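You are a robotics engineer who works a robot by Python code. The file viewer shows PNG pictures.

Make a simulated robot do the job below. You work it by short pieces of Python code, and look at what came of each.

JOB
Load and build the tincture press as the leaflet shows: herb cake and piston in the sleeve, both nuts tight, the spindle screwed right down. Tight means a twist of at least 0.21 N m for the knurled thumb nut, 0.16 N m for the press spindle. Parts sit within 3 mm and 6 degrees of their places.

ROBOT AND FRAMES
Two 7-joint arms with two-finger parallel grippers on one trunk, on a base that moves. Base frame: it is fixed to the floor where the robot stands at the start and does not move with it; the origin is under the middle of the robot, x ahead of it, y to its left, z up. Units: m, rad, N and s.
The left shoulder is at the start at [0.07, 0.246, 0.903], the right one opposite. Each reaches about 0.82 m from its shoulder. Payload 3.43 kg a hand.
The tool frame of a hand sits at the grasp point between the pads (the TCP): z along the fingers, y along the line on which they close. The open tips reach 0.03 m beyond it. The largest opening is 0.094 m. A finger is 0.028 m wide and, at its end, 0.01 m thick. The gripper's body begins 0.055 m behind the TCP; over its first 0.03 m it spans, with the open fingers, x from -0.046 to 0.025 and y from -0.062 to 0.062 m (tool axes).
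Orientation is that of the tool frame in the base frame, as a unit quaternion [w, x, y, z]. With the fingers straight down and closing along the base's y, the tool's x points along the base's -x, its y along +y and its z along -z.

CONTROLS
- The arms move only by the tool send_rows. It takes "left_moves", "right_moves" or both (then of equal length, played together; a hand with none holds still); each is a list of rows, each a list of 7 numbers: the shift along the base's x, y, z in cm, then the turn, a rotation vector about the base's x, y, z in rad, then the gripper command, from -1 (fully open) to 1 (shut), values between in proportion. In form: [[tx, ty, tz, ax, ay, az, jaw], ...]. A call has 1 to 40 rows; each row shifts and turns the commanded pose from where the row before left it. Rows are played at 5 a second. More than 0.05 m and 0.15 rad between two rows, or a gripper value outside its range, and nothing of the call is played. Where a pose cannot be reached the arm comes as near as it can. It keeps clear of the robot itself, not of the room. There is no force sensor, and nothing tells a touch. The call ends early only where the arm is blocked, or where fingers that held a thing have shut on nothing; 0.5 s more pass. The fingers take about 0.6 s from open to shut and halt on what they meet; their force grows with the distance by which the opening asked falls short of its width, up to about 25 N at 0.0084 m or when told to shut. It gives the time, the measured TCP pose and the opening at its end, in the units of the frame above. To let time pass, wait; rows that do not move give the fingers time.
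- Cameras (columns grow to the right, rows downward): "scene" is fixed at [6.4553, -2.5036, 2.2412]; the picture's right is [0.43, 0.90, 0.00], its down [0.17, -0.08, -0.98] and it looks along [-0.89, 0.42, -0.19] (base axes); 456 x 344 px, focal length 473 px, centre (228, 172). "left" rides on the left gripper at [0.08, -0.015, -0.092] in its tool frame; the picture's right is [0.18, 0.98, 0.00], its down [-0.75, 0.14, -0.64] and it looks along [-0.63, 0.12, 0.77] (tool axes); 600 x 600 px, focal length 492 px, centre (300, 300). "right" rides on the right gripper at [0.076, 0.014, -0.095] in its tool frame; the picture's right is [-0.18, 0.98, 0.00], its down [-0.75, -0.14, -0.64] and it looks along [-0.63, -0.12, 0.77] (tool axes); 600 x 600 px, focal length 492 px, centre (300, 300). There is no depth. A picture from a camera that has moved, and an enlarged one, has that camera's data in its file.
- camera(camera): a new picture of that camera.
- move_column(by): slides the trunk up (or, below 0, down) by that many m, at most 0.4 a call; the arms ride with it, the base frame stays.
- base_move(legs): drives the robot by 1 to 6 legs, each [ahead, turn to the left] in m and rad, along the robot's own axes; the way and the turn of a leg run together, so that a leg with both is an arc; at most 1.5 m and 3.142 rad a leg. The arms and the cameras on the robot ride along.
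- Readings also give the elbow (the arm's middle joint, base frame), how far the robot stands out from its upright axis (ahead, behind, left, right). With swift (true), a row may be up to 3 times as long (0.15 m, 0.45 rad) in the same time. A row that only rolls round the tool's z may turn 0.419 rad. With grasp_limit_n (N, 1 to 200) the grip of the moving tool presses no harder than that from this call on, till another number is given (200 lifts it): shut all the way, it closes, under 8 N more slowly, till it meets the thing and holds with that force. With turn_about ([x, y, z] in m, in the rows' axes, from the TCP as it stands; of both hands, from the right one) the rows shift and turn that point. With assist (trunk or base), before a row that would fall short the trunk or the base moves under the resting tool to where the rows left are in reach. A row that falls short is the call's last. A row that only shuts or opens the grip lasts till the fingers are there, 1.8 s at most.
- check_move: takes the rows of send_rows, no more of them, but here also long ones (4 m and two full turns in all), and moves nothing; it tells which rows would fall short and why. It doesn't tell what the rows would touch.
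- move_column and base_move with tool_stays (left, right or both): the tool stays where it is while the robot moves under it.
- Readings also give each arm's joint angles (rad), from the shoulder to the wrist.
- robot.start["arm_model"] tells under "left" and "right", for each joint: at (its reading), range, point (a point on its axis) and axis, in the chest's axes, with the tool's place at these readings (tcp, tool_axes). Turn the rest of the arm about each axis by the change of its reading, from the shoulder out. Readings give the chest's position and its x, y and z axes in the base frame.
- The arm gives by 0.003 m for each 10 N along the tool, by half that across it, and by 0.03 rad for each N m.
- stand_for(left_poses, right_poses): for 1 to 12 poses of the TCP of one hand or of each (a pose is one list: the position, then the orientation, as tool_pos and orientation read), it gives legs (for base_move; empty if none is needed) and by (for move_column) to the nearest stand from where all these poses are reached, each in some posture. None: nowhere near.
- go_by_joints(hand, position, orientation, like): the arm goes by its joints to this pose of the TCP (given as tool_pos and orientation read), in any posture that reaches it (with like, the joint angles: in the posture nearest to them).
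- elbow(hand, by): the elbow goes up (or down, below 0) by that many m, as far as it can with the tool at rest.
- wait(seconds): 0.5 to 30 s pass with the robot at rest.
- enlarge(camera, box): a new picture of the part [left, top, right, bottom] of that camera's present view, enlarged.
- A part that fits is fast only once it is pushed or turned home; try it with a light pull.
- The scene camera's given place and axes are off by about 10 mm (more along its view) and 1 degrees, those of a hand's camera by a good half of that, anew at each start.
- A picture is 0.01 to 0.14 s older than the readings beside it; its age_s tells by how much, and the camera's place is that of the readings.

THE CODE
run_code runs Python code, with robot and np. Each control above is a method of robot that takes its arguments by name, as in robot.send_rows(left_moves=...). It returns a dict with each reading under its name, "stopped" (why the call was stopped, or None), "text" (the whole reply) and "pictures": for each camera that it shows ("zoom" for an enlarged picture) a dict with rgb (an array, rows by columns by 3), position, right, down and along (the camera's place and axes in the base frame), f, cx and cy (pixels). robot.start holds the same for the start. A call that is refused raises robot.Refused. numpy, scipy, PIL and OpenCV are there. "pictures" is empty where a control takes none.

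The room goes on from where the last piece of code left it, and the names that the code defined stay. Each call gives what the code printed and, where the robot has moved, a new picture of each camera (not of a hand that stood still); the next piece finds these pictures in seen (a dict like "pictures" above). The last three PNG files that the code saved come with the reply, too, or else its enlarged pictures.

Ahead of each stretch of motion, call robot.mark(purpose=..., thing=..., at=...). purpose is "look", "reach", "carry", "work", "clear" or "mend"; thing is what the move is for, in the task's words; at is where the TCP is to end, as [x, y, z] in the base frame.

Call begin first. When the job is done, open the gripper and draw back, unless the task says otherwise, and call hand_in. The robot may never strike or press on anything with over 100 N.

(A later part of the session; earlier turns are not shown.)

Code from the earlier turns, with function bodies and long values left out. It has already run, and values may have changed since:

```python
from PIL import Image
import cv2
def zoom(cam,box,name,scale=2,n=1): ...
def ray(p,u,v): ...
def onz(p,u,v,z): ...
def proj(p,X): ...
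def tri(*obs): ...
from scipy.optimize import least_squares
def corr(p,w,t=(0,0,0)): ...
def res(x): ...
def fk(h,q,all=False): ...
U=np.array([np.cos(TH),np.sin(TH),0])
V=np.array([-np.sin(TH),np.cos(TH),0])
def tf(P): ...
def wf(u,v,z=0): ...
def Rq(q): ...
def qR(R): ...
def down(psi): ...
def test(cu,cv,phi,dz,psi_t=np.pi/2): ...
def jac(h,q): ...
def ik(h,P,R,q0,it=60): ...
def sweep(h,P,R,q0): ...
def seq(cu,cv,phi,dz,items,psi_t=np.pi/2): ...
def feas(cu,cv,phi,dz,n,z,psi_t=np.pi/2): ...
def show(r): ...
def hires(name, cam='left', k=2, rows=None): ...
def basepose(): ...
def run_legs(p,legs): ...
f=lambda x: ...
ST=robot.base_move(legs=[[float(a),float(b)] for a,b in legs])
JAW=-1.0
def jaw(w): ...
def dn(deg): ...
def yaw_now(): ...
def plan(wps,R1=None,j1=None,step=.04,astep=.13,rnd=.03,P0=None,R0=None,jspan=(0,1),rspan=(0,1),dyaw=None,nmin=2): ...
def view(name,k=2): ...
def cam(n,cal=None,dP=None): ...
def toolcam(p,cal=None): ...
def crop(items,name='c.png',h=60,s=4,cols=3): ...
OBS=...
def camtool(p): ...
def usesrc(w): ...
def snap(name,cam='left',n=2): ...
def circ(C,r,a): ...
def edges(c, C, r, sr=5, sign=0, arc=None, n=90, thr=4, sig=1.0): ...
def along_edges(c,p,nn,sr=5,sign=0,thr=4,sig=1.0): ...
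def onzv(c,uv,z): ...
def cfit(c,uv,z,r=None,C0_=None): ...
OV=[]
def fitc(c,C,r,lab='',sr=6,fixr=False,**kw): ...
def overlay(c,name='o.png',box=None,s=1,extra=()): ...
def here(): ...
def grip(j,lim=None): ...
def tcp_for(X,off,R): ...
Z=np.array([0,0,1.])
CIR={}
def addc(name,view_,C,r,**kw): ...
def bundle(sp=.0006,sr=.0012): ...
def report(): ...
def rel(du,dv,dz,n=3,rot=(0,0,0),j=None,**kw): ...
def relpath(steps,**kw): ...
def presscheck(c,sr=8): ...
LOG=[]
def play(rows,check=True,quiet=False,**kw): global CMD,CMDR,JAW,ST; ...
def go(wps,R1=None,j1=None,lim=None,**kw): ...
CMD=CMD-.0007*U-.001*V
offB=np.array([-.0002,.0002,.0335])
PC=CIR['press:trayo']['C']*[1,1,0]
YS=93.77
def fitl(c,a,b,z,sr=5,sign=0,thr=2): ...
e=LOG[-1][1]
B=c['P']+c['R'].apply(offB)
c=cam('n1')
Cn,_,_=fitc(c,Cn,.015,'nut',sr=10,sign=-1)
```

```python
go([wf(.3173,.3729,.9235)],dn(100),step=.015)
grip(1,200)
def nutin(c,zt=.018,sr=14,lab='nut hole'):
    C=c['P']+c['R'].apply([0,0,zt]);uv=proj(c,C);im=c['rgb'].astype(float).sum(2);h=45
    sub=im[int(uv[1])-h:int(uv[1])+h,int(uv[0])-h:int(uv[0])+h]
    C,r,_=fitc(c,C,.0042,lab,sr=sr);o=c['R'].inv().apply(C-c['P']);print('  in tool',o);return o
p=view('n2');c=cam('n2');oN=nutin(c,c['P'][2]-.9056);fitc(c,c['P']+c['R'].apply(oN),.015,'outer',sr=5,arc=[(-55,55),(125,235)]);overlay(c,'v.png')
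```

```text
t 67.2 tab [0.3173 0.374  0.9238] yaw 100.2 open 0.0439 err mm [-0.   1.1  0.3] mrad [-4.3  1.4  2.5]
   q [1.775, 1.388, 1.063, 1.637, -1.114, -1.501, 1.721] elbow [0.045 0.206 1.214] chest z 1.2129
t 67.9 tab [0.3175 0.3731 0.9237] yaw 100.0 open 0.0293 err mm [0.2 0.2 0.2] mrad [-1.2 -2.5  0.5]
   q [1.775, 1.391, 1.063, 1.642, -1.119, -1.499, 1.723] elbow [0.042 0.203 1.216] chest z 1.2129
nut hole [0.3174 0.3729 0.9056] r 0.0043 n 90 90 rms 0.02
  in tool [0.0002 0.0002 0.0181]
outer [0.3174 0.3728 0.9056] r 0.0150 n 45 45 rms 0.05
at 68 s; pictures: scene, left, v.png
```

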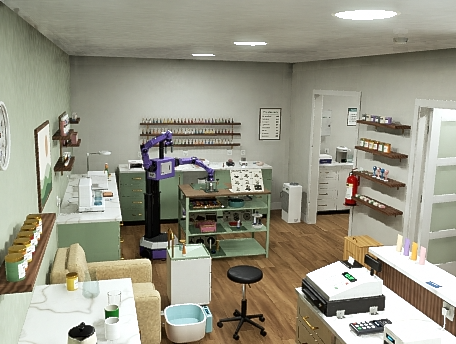

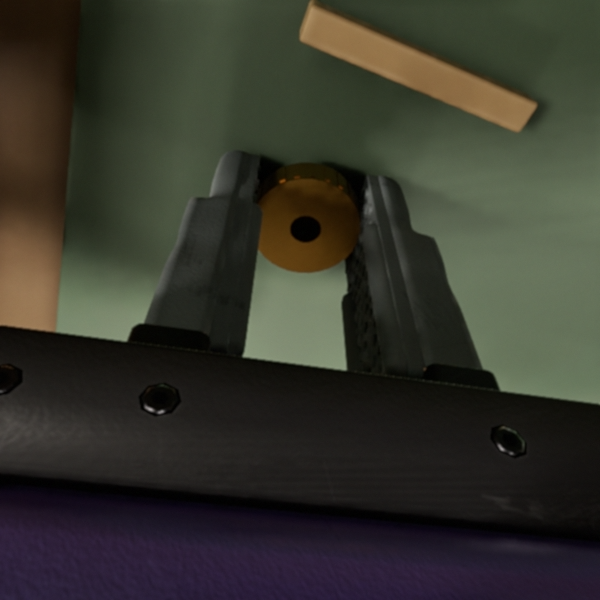

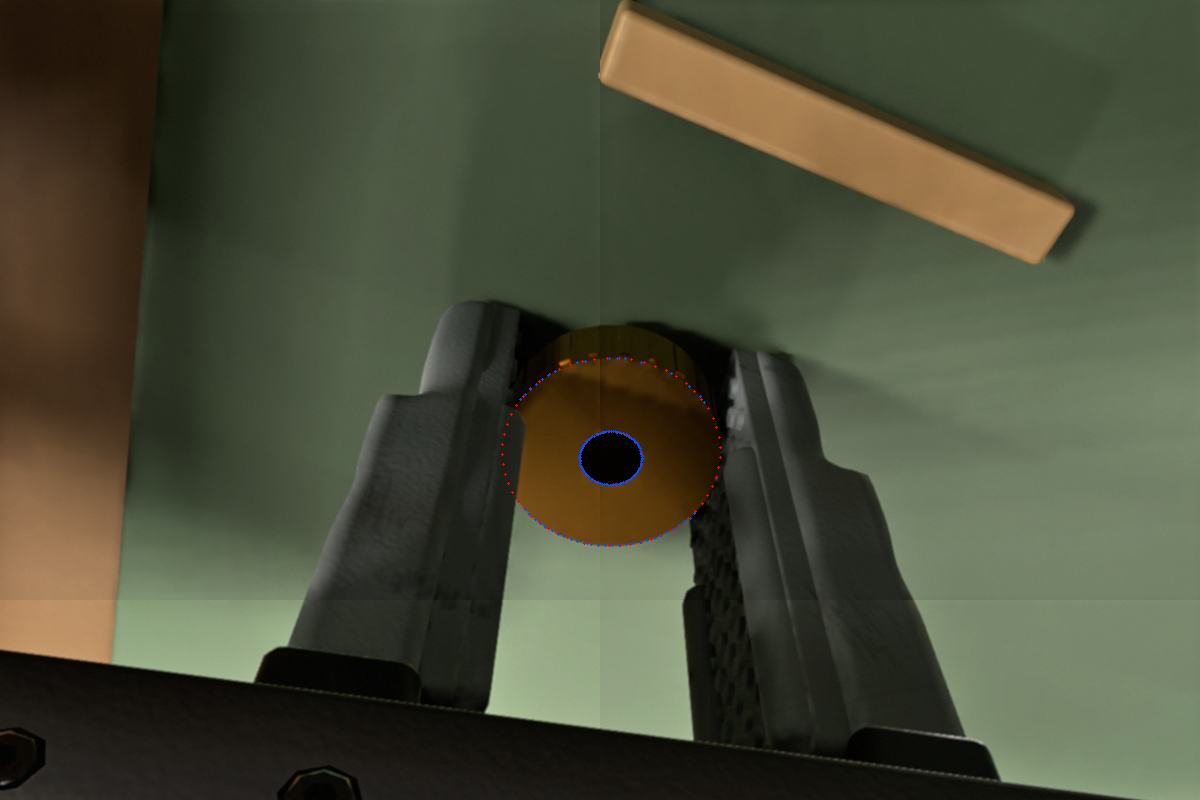

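```python
dS=np.cos(np.radians(YS))*U+np.sin(np.radians(YS))*V
S1=PC-.066*dS;S2=PC+.066*dS;print(tf(S1),tf(S2))
robot.mark(purpose='carry',thing='knurled thumb nut',at=(S2+Z*1.057).tolist())
go([CMD*[1,1,0]+Z*1.06,S2+Z*1.102-.03*U,S2+Z*1.098],dn(152),rnd=.07,rspan=(.15,1))
p=view('n3');c=cam('n3');nutin(c,.0181);fitc(c,S2+Z*1.025,.003,'stud',sr=6);presscheck(c);overlay(c,'v.png')
```

```text
[0.4984 0.2759 0.    ] [0.4898 0.4076 0.    ]
t 70.9 tab [0.4896 0.4077 1.0972] yaw 152.2 open 0.0293 err mm [-0.2  0.  -0.8] mrad [-0.   2.1  3.8]
   q [1.925, 0.771, 1.154, 1.012, -0.656, -1.909, 2.758] elbow [0.212 0.219 1.282] chest z 1.2131
nut hole [0.4896 0.4074 1.0791] r 0.0042 n 90 90 rms 0.01
  in tool [0.0002 0.0001 0.0181]
stud [0.4883 0.4074 1.025 ] r 0.0033 n 53 53 rms 0.13
press:trayo [0.4936 0.3417 0.9095] r 0.0497 n 13 14 rms 0.10
press:trayi [0.4934 0.3413 0.9092] r 0.0457 n 13 15 rms 0.09
press:ringo [0.4932 0.3424 0.9054] r 0.0332 n 18 21 rms 0.12
at 71 s; pictures: scene, left, v.png
```

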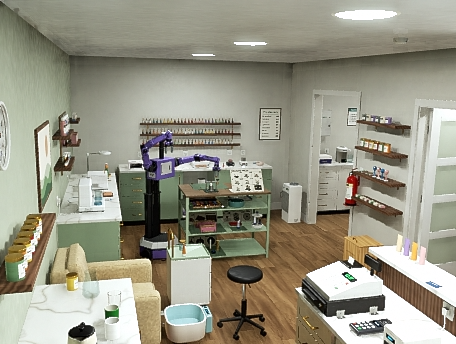

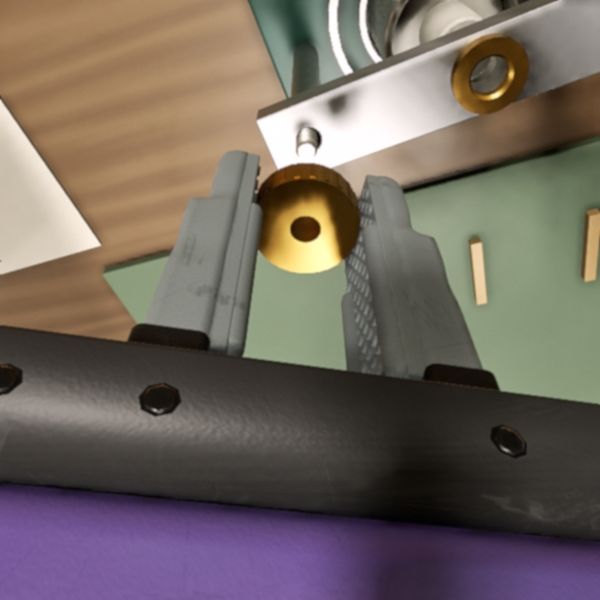

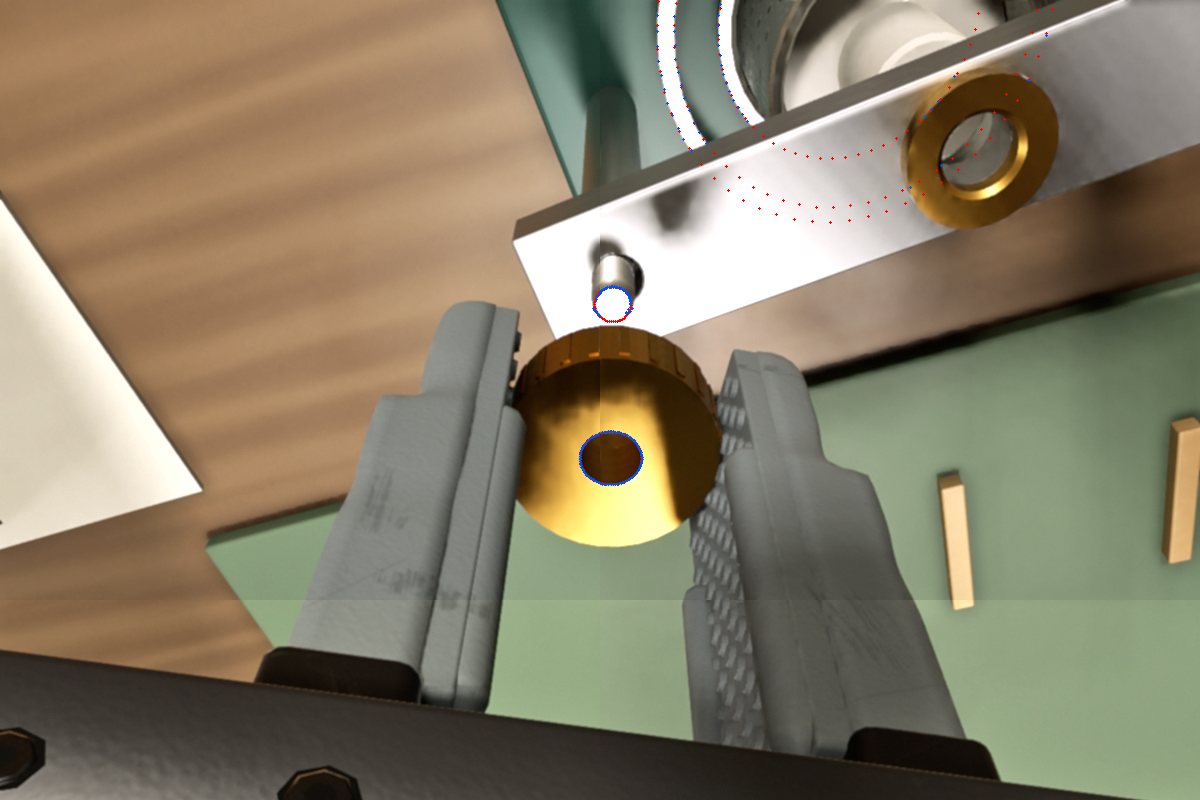

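```python
OBS['stud2'].append(('n3',613,304));OBS['m4'].append(('n3',206,548));OBS['leaf'].append(('n3',202,490))
for k,sg in(('press:trayo',-1),('press:trayi',1),('press:ringo',-1)):addc(k,'n3',CIR[k]['C'],CIR[k]['r'],sign=sg,sr=5,fixr=True)
for k in('press:trayo','press:trayi','press:ringo'):
    e=CIR[k]['obs']['n3'];CIR[k]['obs']['n3']=e[(e[:,0]<760)&(e[:,1]<145)]
OV.clear();CAL,X,D,s=bundle();print(tf(X['stud1']),tf(X['stud2']),tf(CIR['press:trayo']['C']),D['n3'])
c=cam('n3',dP=D['n3']);print('tcp',tf(c['P']),'stud',tf(onz(c,613,304,1.0254)))
BO,rb,_=fitc(c,onz(c,982,150,1.0183),.0125,'boss',sr=6);OV.clear()
S2=onz(c,613,304,1.0254)*[1,1,0]
go([S2+Z*1.0605],dn(152),step=.015)
def rel_boss(c,lab='boss'):
    C,r,_=fitc(c,BO,.0125,lab,sr=8);B=c['P']+c['R'].apply([0,0,.033])-(C-BO);print('  axis at tips, by the boss',tf(B));return B
p=view('n4');c=cam('n4');nutin(c,.0181);rel_boss(c);overlay(c,'v.png');zoom('scene',[200,170,220,185],'sc.png',3,3);
```

```text
press:trayo n3 [0.4936 0.3414 0.9095] r 0.0500 n 12 12 rms 0.15
press:trayi n3 [0.4935 0.3412 0.9092] r 0.0458 n 11 11 rms 0.07
press:ringo n3 [0.4937 0.3415 0.9054] r 0.0341 n 16 18 rms 0.15
cost 145.3 dof 1901 cal [ 0.0086 -0.0016  0.0023 -0.0084  0.0013 -0.0063  0.0136] sd [0.0009 0.001  0.0013 0.0003 0.0002 0.0004 0.0002]
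[0.4987 0.2758 1.0258] [0.4895 0.4074 1.0258] [0.4941 0.3417 0.9097] [ 0.0008  0.0001 -0.0001  0.0008 -0.0001  0.0001]
tcp [0.4903 0.4078 1.0973] stud [0.4893 0.4074 1.0254]
boss [0.4932 0.3407 1.0183] r 0.0125 n 87 87 rms 0.07
t 72.2 tab [0.4891 0.408  1.0608] yaw 152.2 open 0.0293 err mm [-0.2  0.6  0.3] mrad [0.4 3.1 2.8]
   q [1.862, 0.794, 1.157, 1.045, -0.723, -1.819, 2.726] elbow [0.21  0.223 1.265] chest z 1.2117
nut hole [0.4891 0.4077 1.0427] r 0.0042 n 89 90 rms 0.08
  in tool [0.0002 0.0002 0.0181]
boss [0.4924 0.3402 1.0183] r 0.0126 n 86 86 rms 0.05
  axis at tips, by the boss [0.4898 0.4085 1.0278]
at 72 s; pictures: scene, left, v.png, sc.png
```

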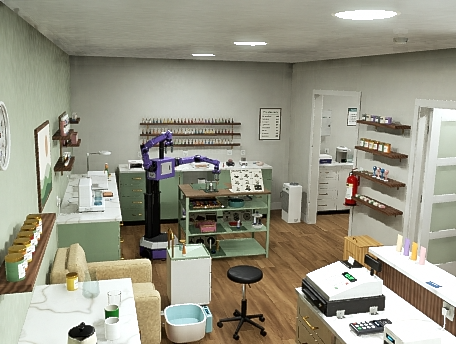

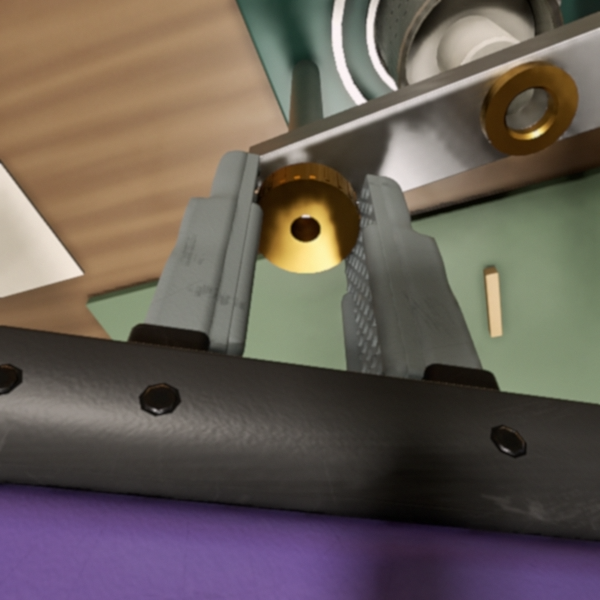

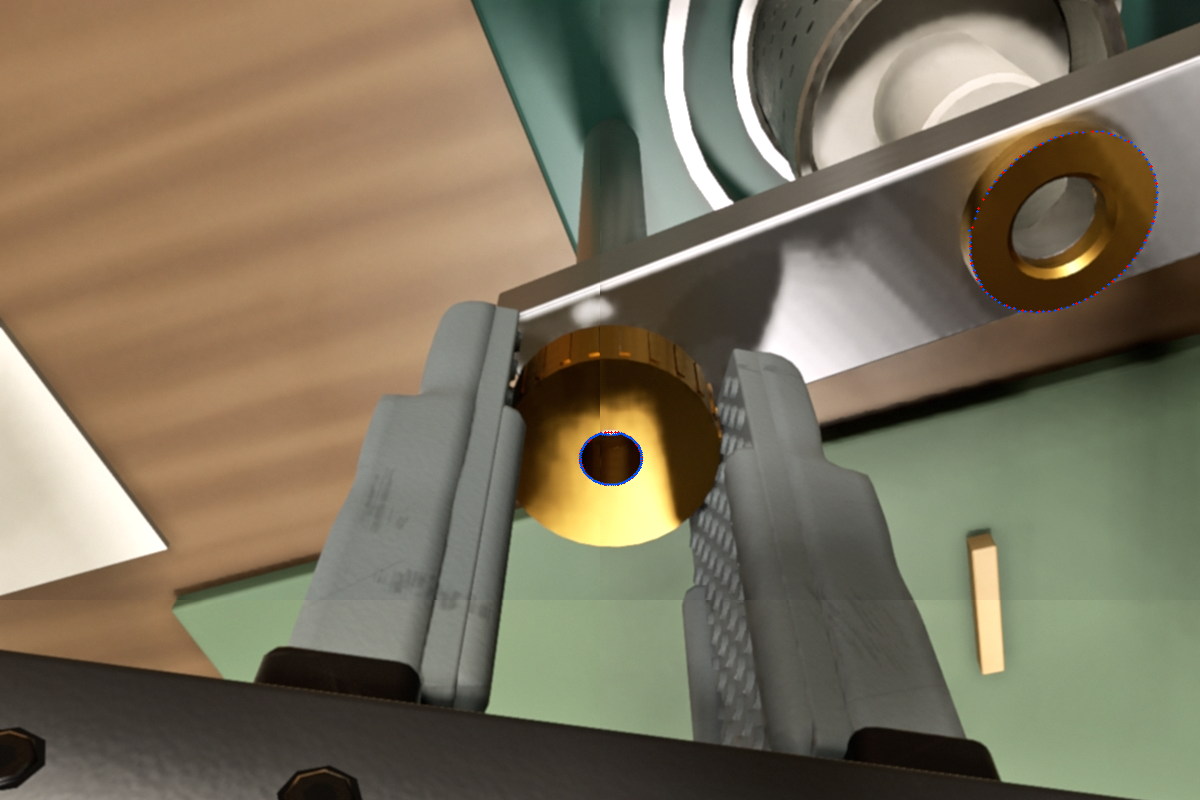

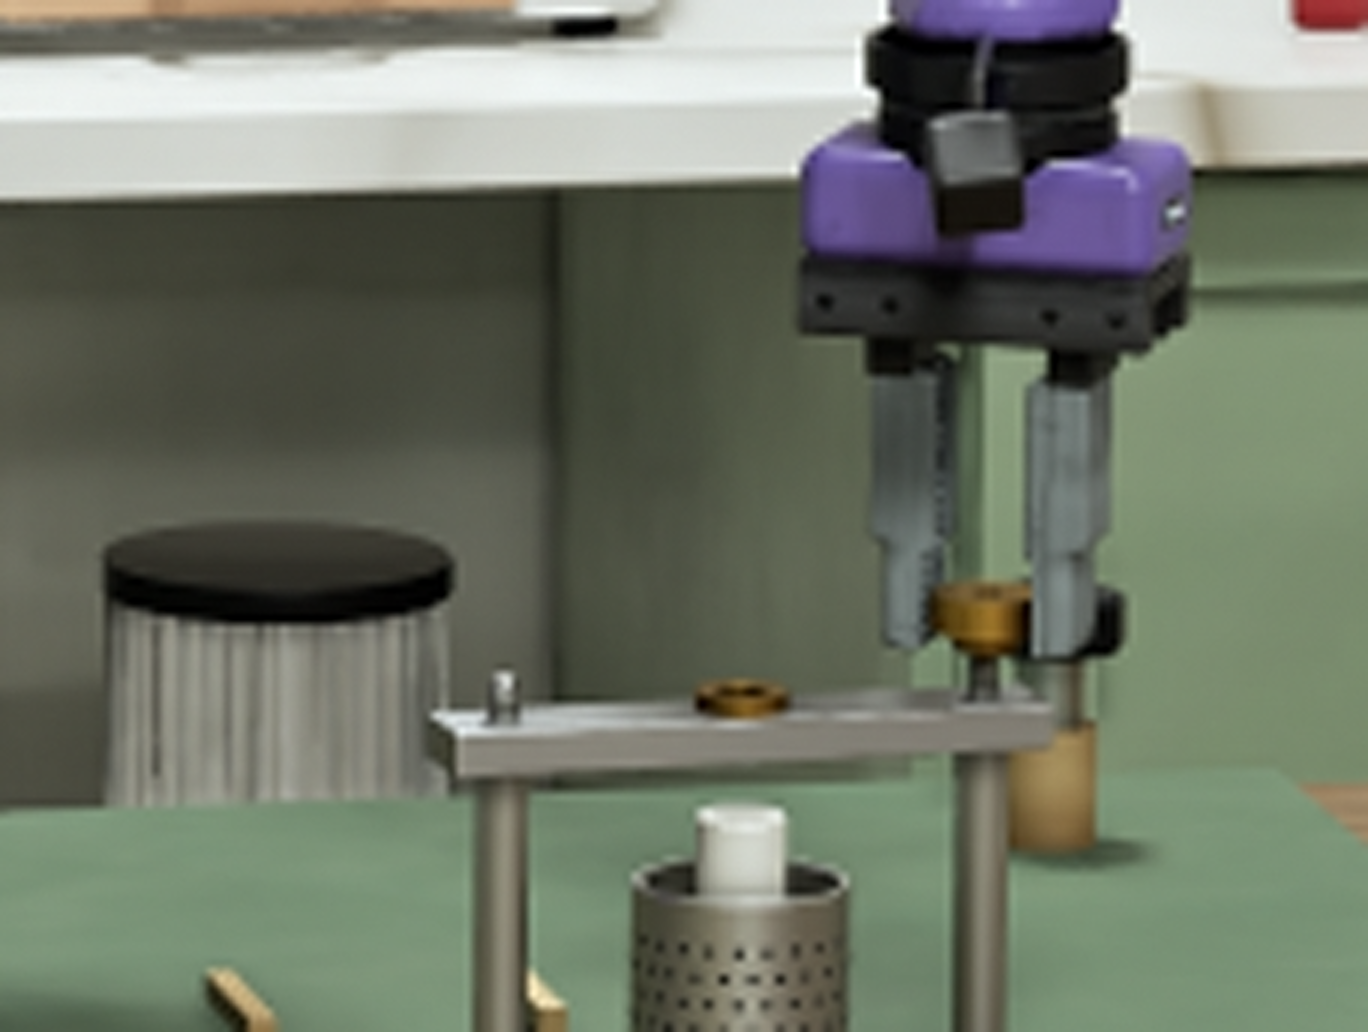

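```python
relpath([(-.0002,-.0004,-.0015),(0,0,-.002),(0,0,-.002),(0,0,-.001)])
p=view('n5');c=cam('n5');nutin(c,.0181);rel_boss(c);overlay(c,'v.png');zoom('scene',[200,170,220,185],'sc.png',3,3);
```

```text
t 73.3 tab [0.4904 0.4081 1.052 ] yaw 152.2 open 0.0293 err mm [ 1.3  1.1 -2. ] mrad [-1.3  3.2  3. ]
   q [1.854, 0.794, 1.152, 1.051, -0.731, -1.799, 2.719] elbow [0.213 0.221 1.266] chest z 1.2117
nut hole [0.4905 0.4078 1.0339] r 0.0043 n 90 90 rms 0.03
  in tool [0.0003 0.0002 0.0181]
boss [0.4941 0.3414 1.0183] r 0.0124 n 81 81 rms 0.05
  axis at tips, by the boss [0.4894 0.4074 1.019 ]
at 73 s; pictures: scene, left, v.png, sc.png
```

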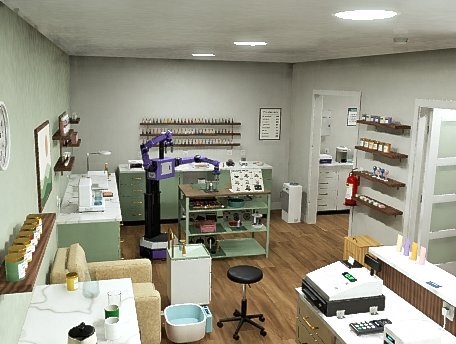

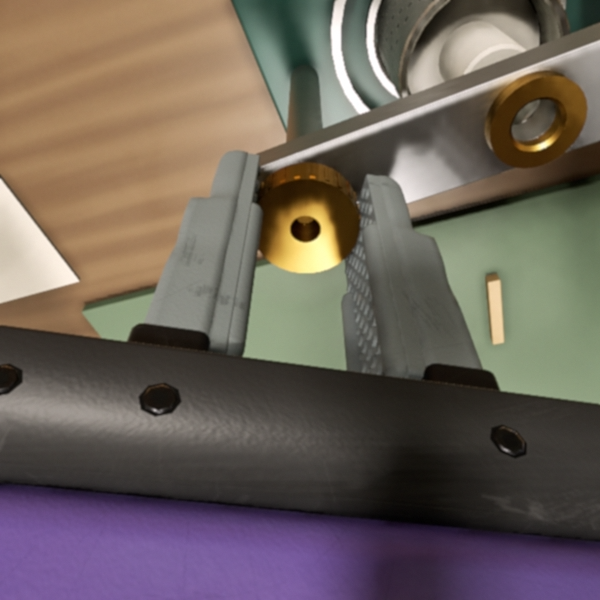

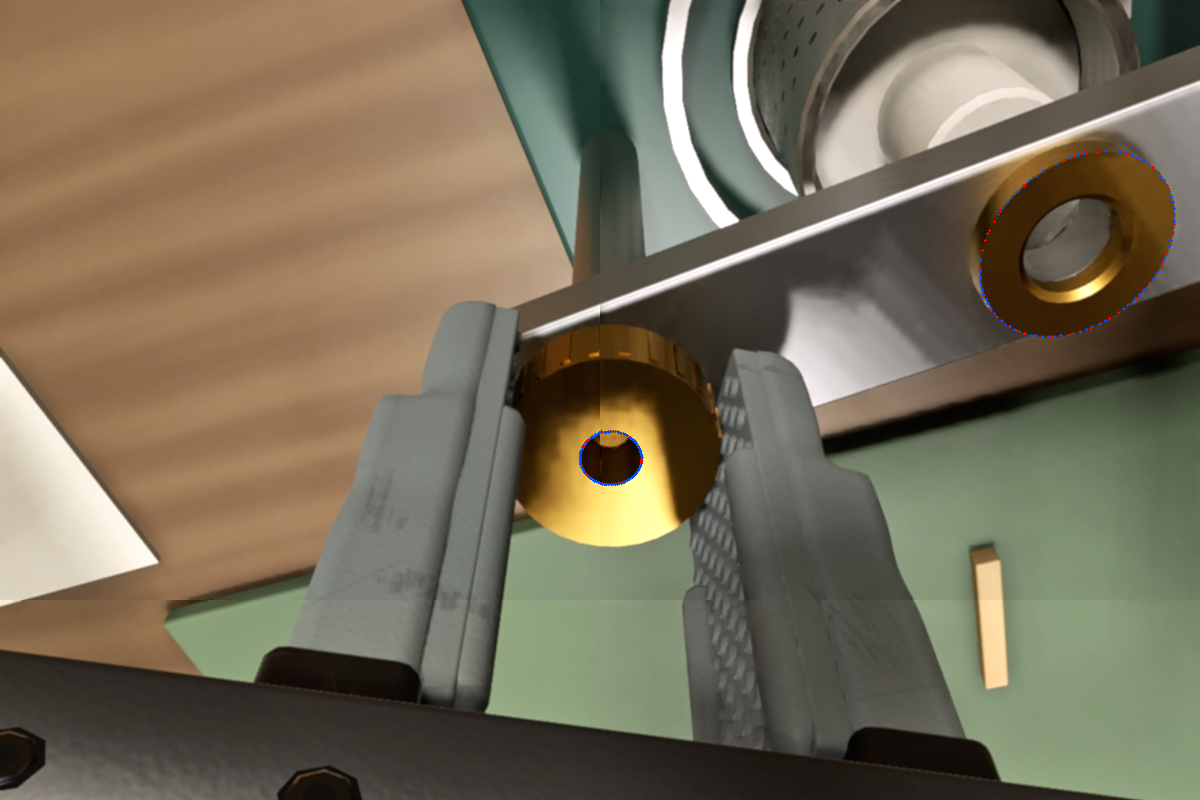

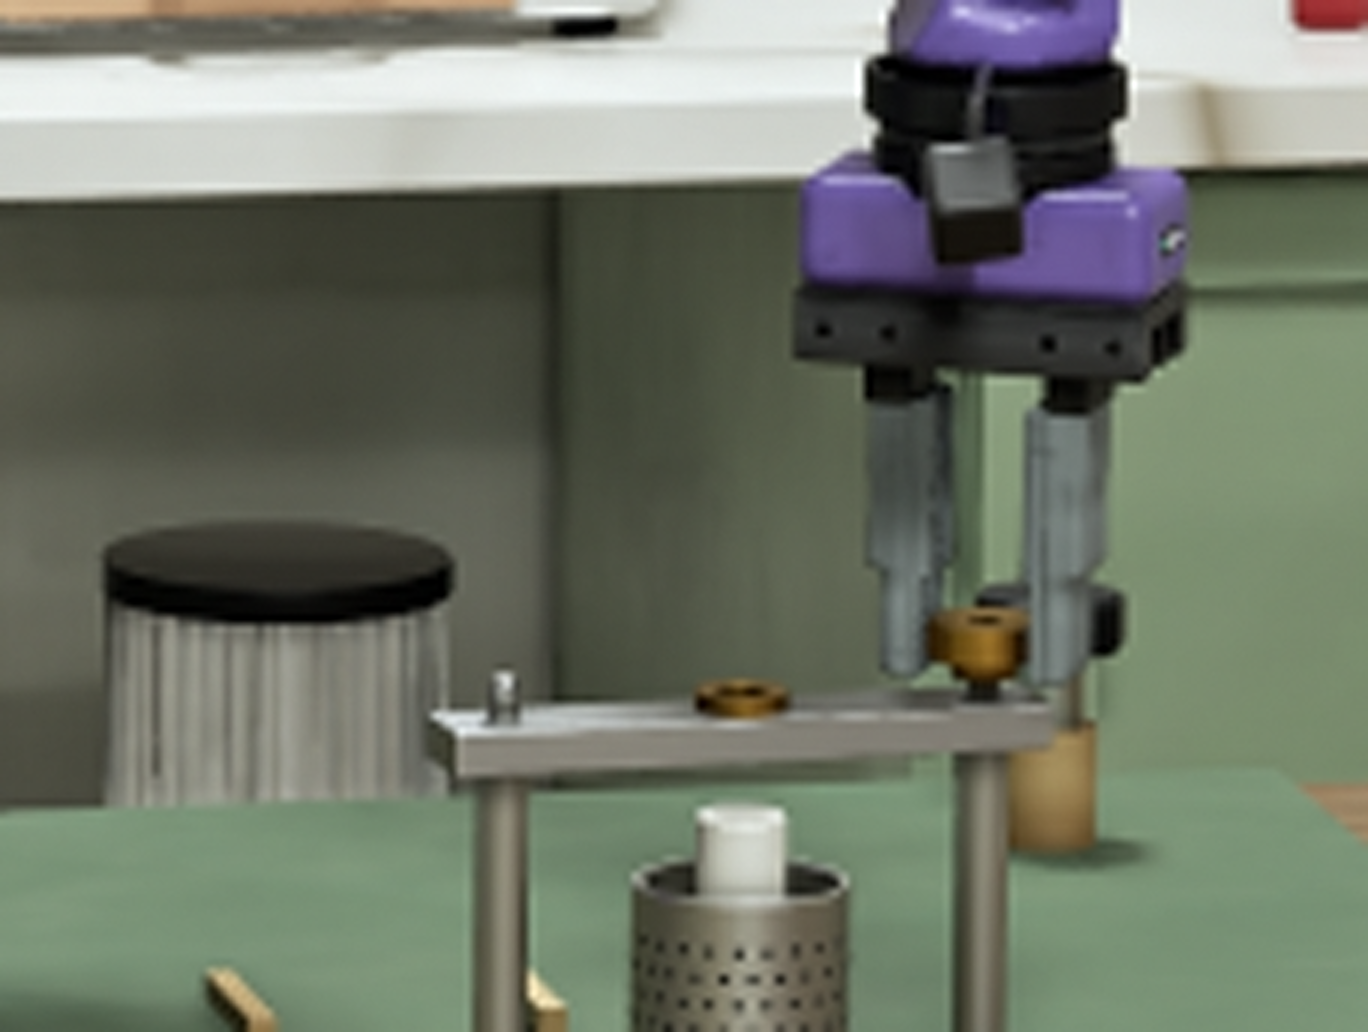

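```python
robot.mark(purpose='work',thing='knurled thumb nut',at=(S2+Z*1.046).tolist())
def turn(a,dz=0,step=.35,j=None,pre=(),post=(),**kw):
    n=int(np.ceil(abs(a)/step));j=JAW if j is None else j
    return play(list(pre)+[[0,0,dz*100/n,0,0,a/n,j] for i in range(n)]+list(post),**kw)
SC={}
def sc(name):SC[name]=zoom('scene',[200,172,220,192],'sc.png',3,3);return SC[name]
sc('n5')
print(robot.check_move(left_moves=[[0,0,-.02,0,0,-.35,1]]*16)['text'])
turn(-1.5,-.0008,step=.15,pre=[[0,0,-.08,0,0,0,1]]*2)
p=view('n6');c=cam('n6');nutin(c,.0181);overlay(c,'v.png');sc('n6');
```

```text
every row is in reach
t 76.1 tab [0.4904 0.4077 1.0521] yaw 66.1 open 0.0293 err mm [1.3 0.7 0.5] mrad [ 3.3 -1.9  0.2]
   q [1.738, 0.824, 1.365, 1.058, -0.834, -1.881, 1.276] elbow [0.203 0.229 1.244] chest z 1.2128
nut hole [0.4901 0.4076 1.034 ] r 0.0043 n 76 76 rms 0.02
  in tool [0.0003 0.0002 0.0181]
at 76 s; pictures: scene, left, v.png, sc.png
```

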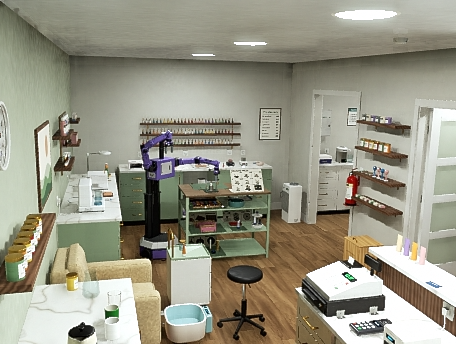

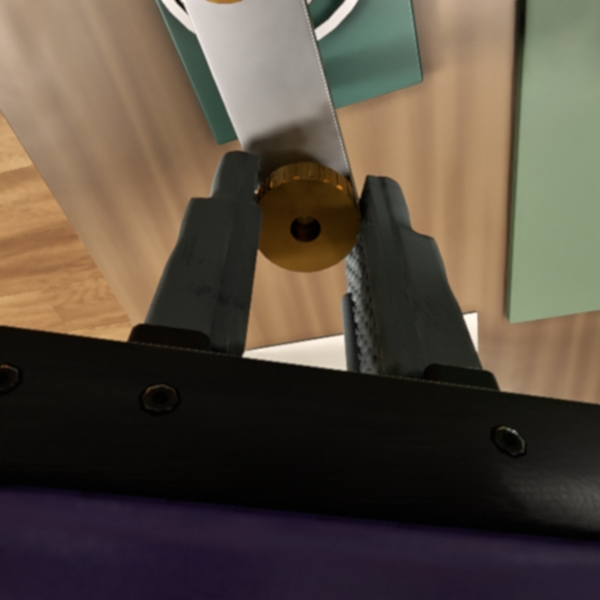

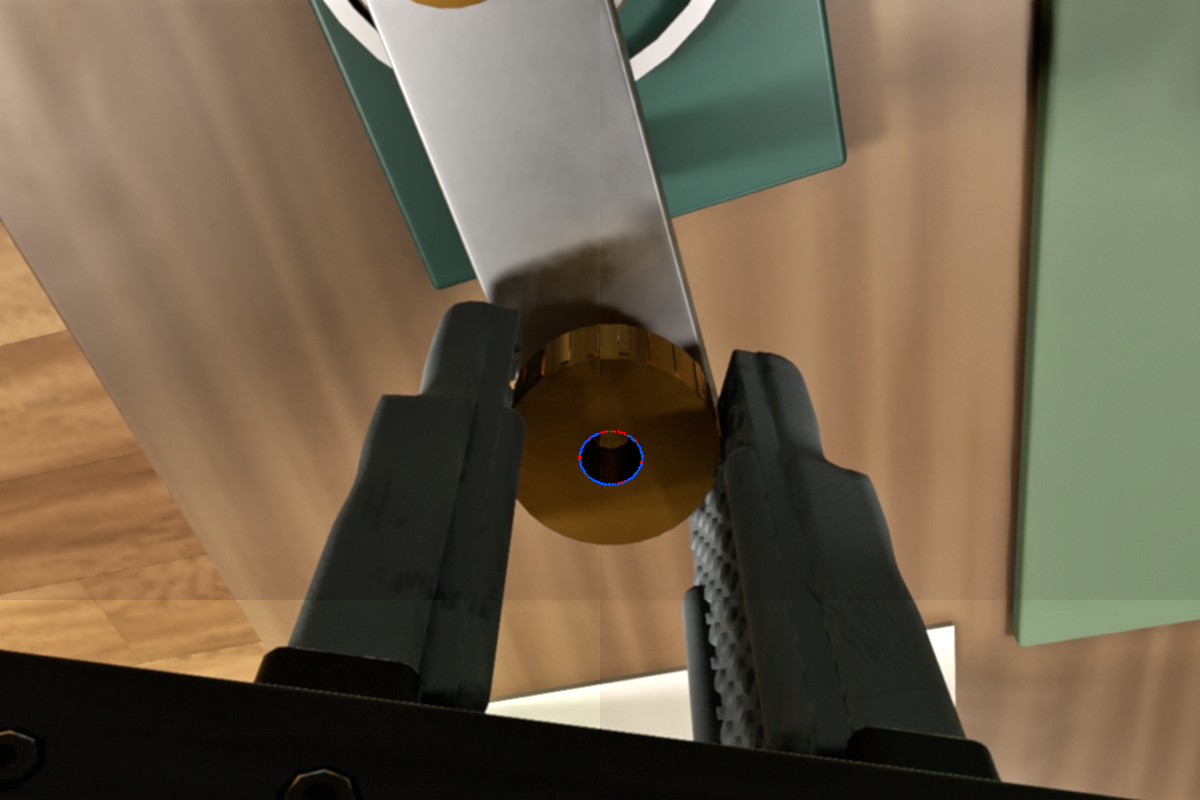

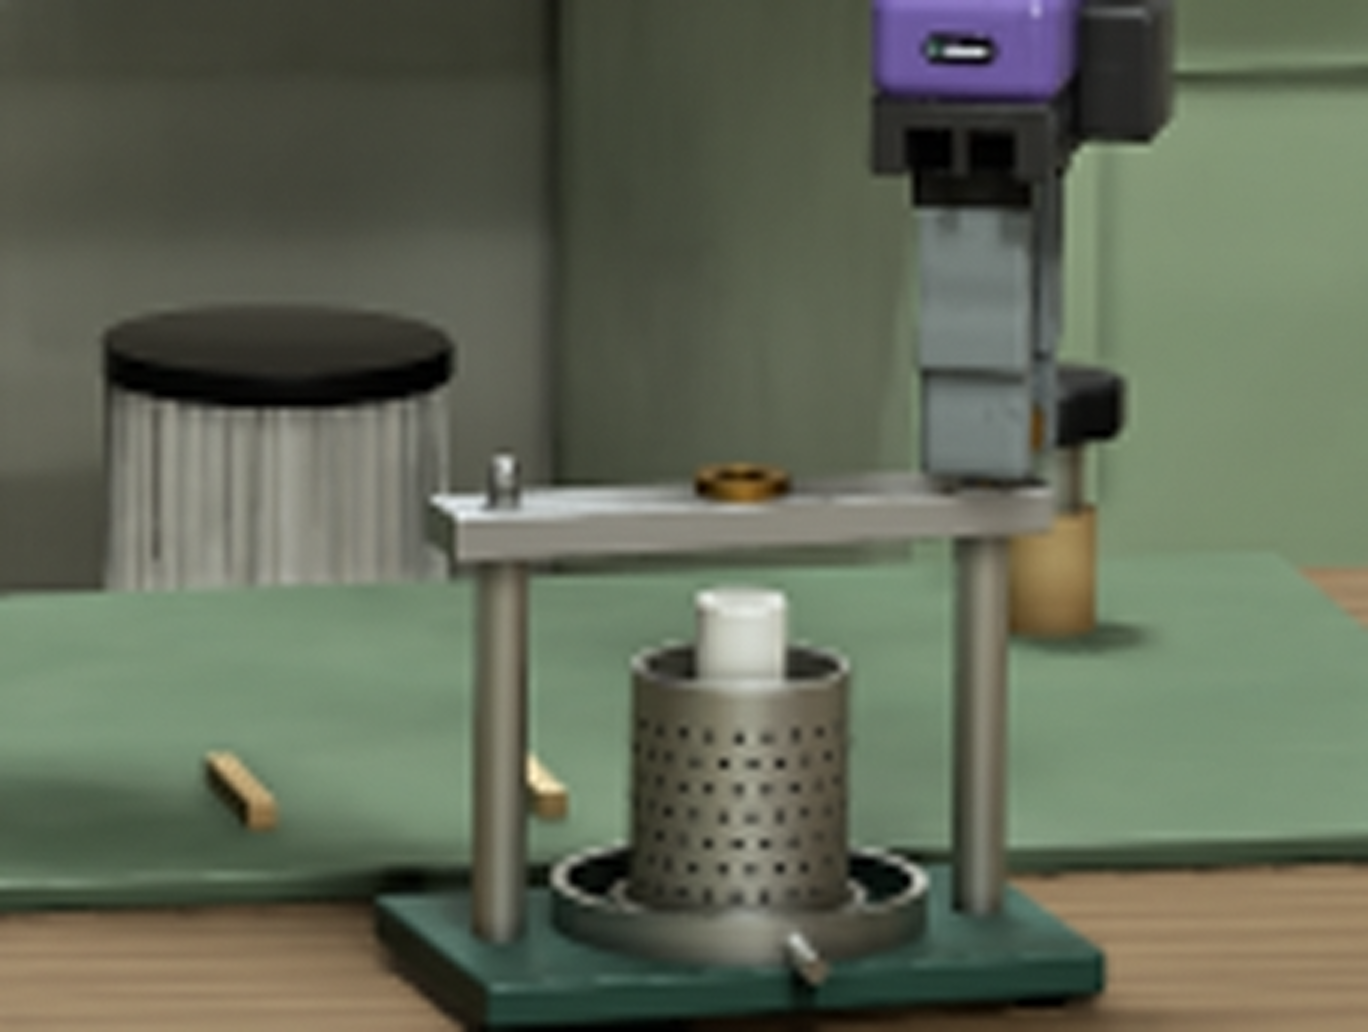

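```python
NZ={}
def nz(name,last=3):
    z=zoom('left',[250,158,365,273],None,1,4);NZ[name]=z
    ims=[]
    for k in list(NZ)[-last:]:
        im=NZ[k]['rgb'].astype(float);im=(255*(im/np.percentile(im,99)).clip(0,1)**.6).astype(np.uint8).copy()
        for y in range(300,450,10):cv2.line(im,(400,y),(410 if y%50 else 425,y),(255,0,0),1)
        cv2.putText(im,k,(4,20),0,.7,(255,0,255),2);ims.append(im)
    Image.fromarray(np.hstack(ims)).save('nz.png')
nz('n6')
turn(-2.0,-.001,step=.3)
nz('n7');p=view('n7');sc('n7');
```

```text
t 78.1 tab [0.4899 0.4074 1.0512] yaw -48.8 open 0.0286 err mm [0.8 0.4 0.6] mrad [ 2.3 -1.7 -5.1]
   q [1.566, 0.829, 1.672, 1.058, -0.946, -2.028, -0.648] elbow [0.204 0.23  1.212] chest z 1.2125
at 78 s; pictures: scene, left, nz.png, v.png, sc.png
```

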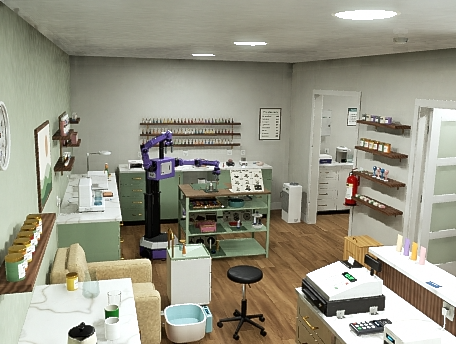

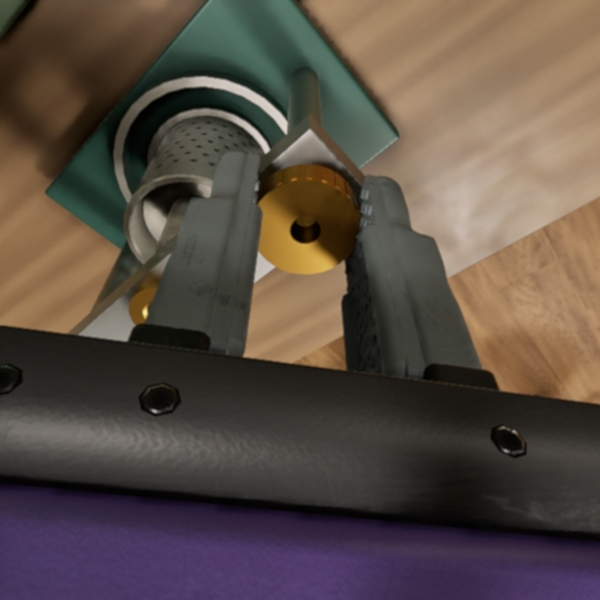

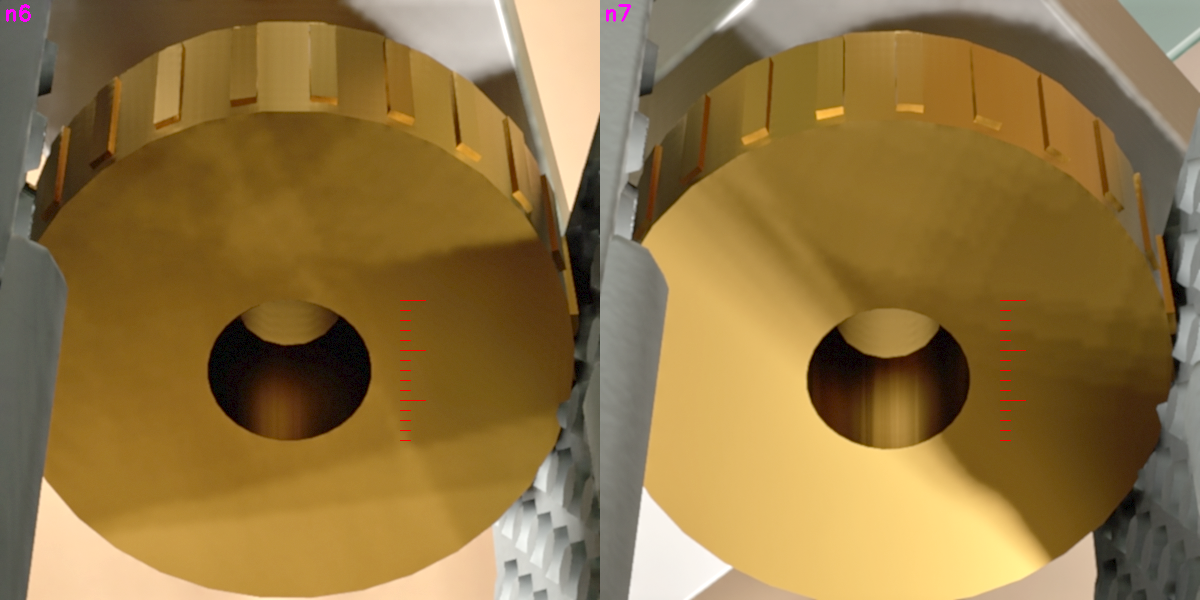

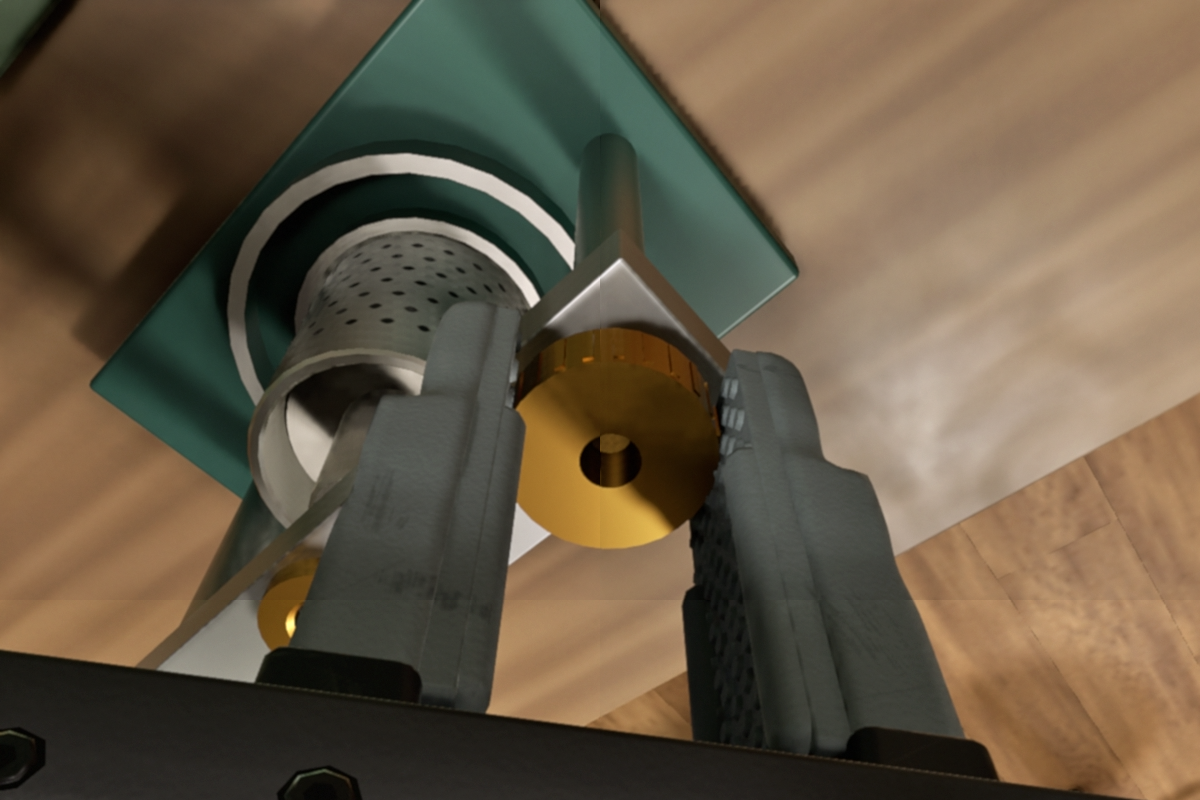

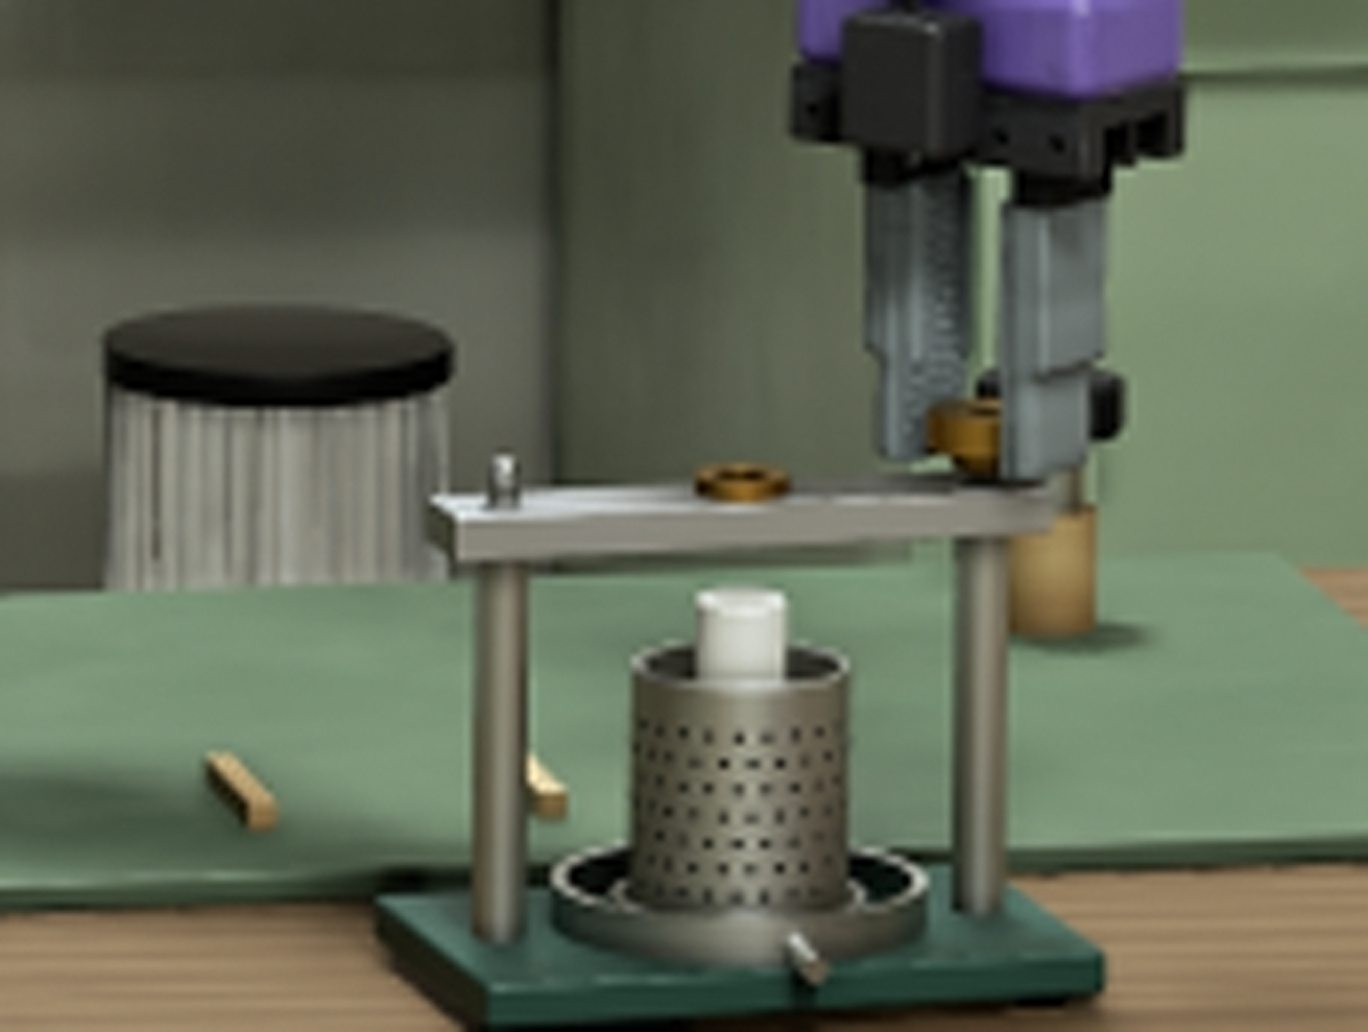

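```python
turn(-2.1,-.0002,step=.35)
nz('n8');sc('n8');print(ST['text'])
```

```text
t 80.1 tab [0.4893 0.4074 1.051 ] yaw 191.0 open 0.0286 err mm [0.2 0.3 0.6] mrad [-2.5 -0.8 -1.9]
   q [1.403, 0.799, 1.97, 1.051, -1.045, -2.183, -2.676] elbow [0.213 0.226 1.187] chest z 1.213
time_s: 80.1
left_tool_pos: [1.1326, -0.005, 1.0517]
left_orientation: [0.001, 1.0, -0.004, 0.0]
left_opening: 0.0286
left_joint angles: [1.403, 0.799, 1.97, 1.051, -1.045, -2.183, -2.676]
left_elbow: [0.8255, -0.1283, 1.1873]
right_tool_pos: [1.2025, -0.659, 1.4491]
right_orientation: [0.0, -0.248, 0.969, 0.001]
right_opening: 0.0939
right_joint angles: [2.96, 0.562, 0.916, 1.381, 0.691, -2.8, 1.916]
right_elbow: [1.0758, -0.9178, 1.4654]
left joints allow a turn about the tool's z of: [0.349, -5.934]
trunk travel left (down, up): [-0.793, 0.047]
robot x, y, heading: [0.7754, -0.6494, 0.504]
stands out: [0.72, 0.272, 0.507, 0.462]
chest position: [0.7787, -0.6492, 1.213]
chest axes: [[0.8776, 0.4794, 0.0], [-0.4794, 0.8776, 0.0006], [0.0003, -0.0005, 1.0]]
at 80 s; pictures: scene, left, nz.png, sc.png
```

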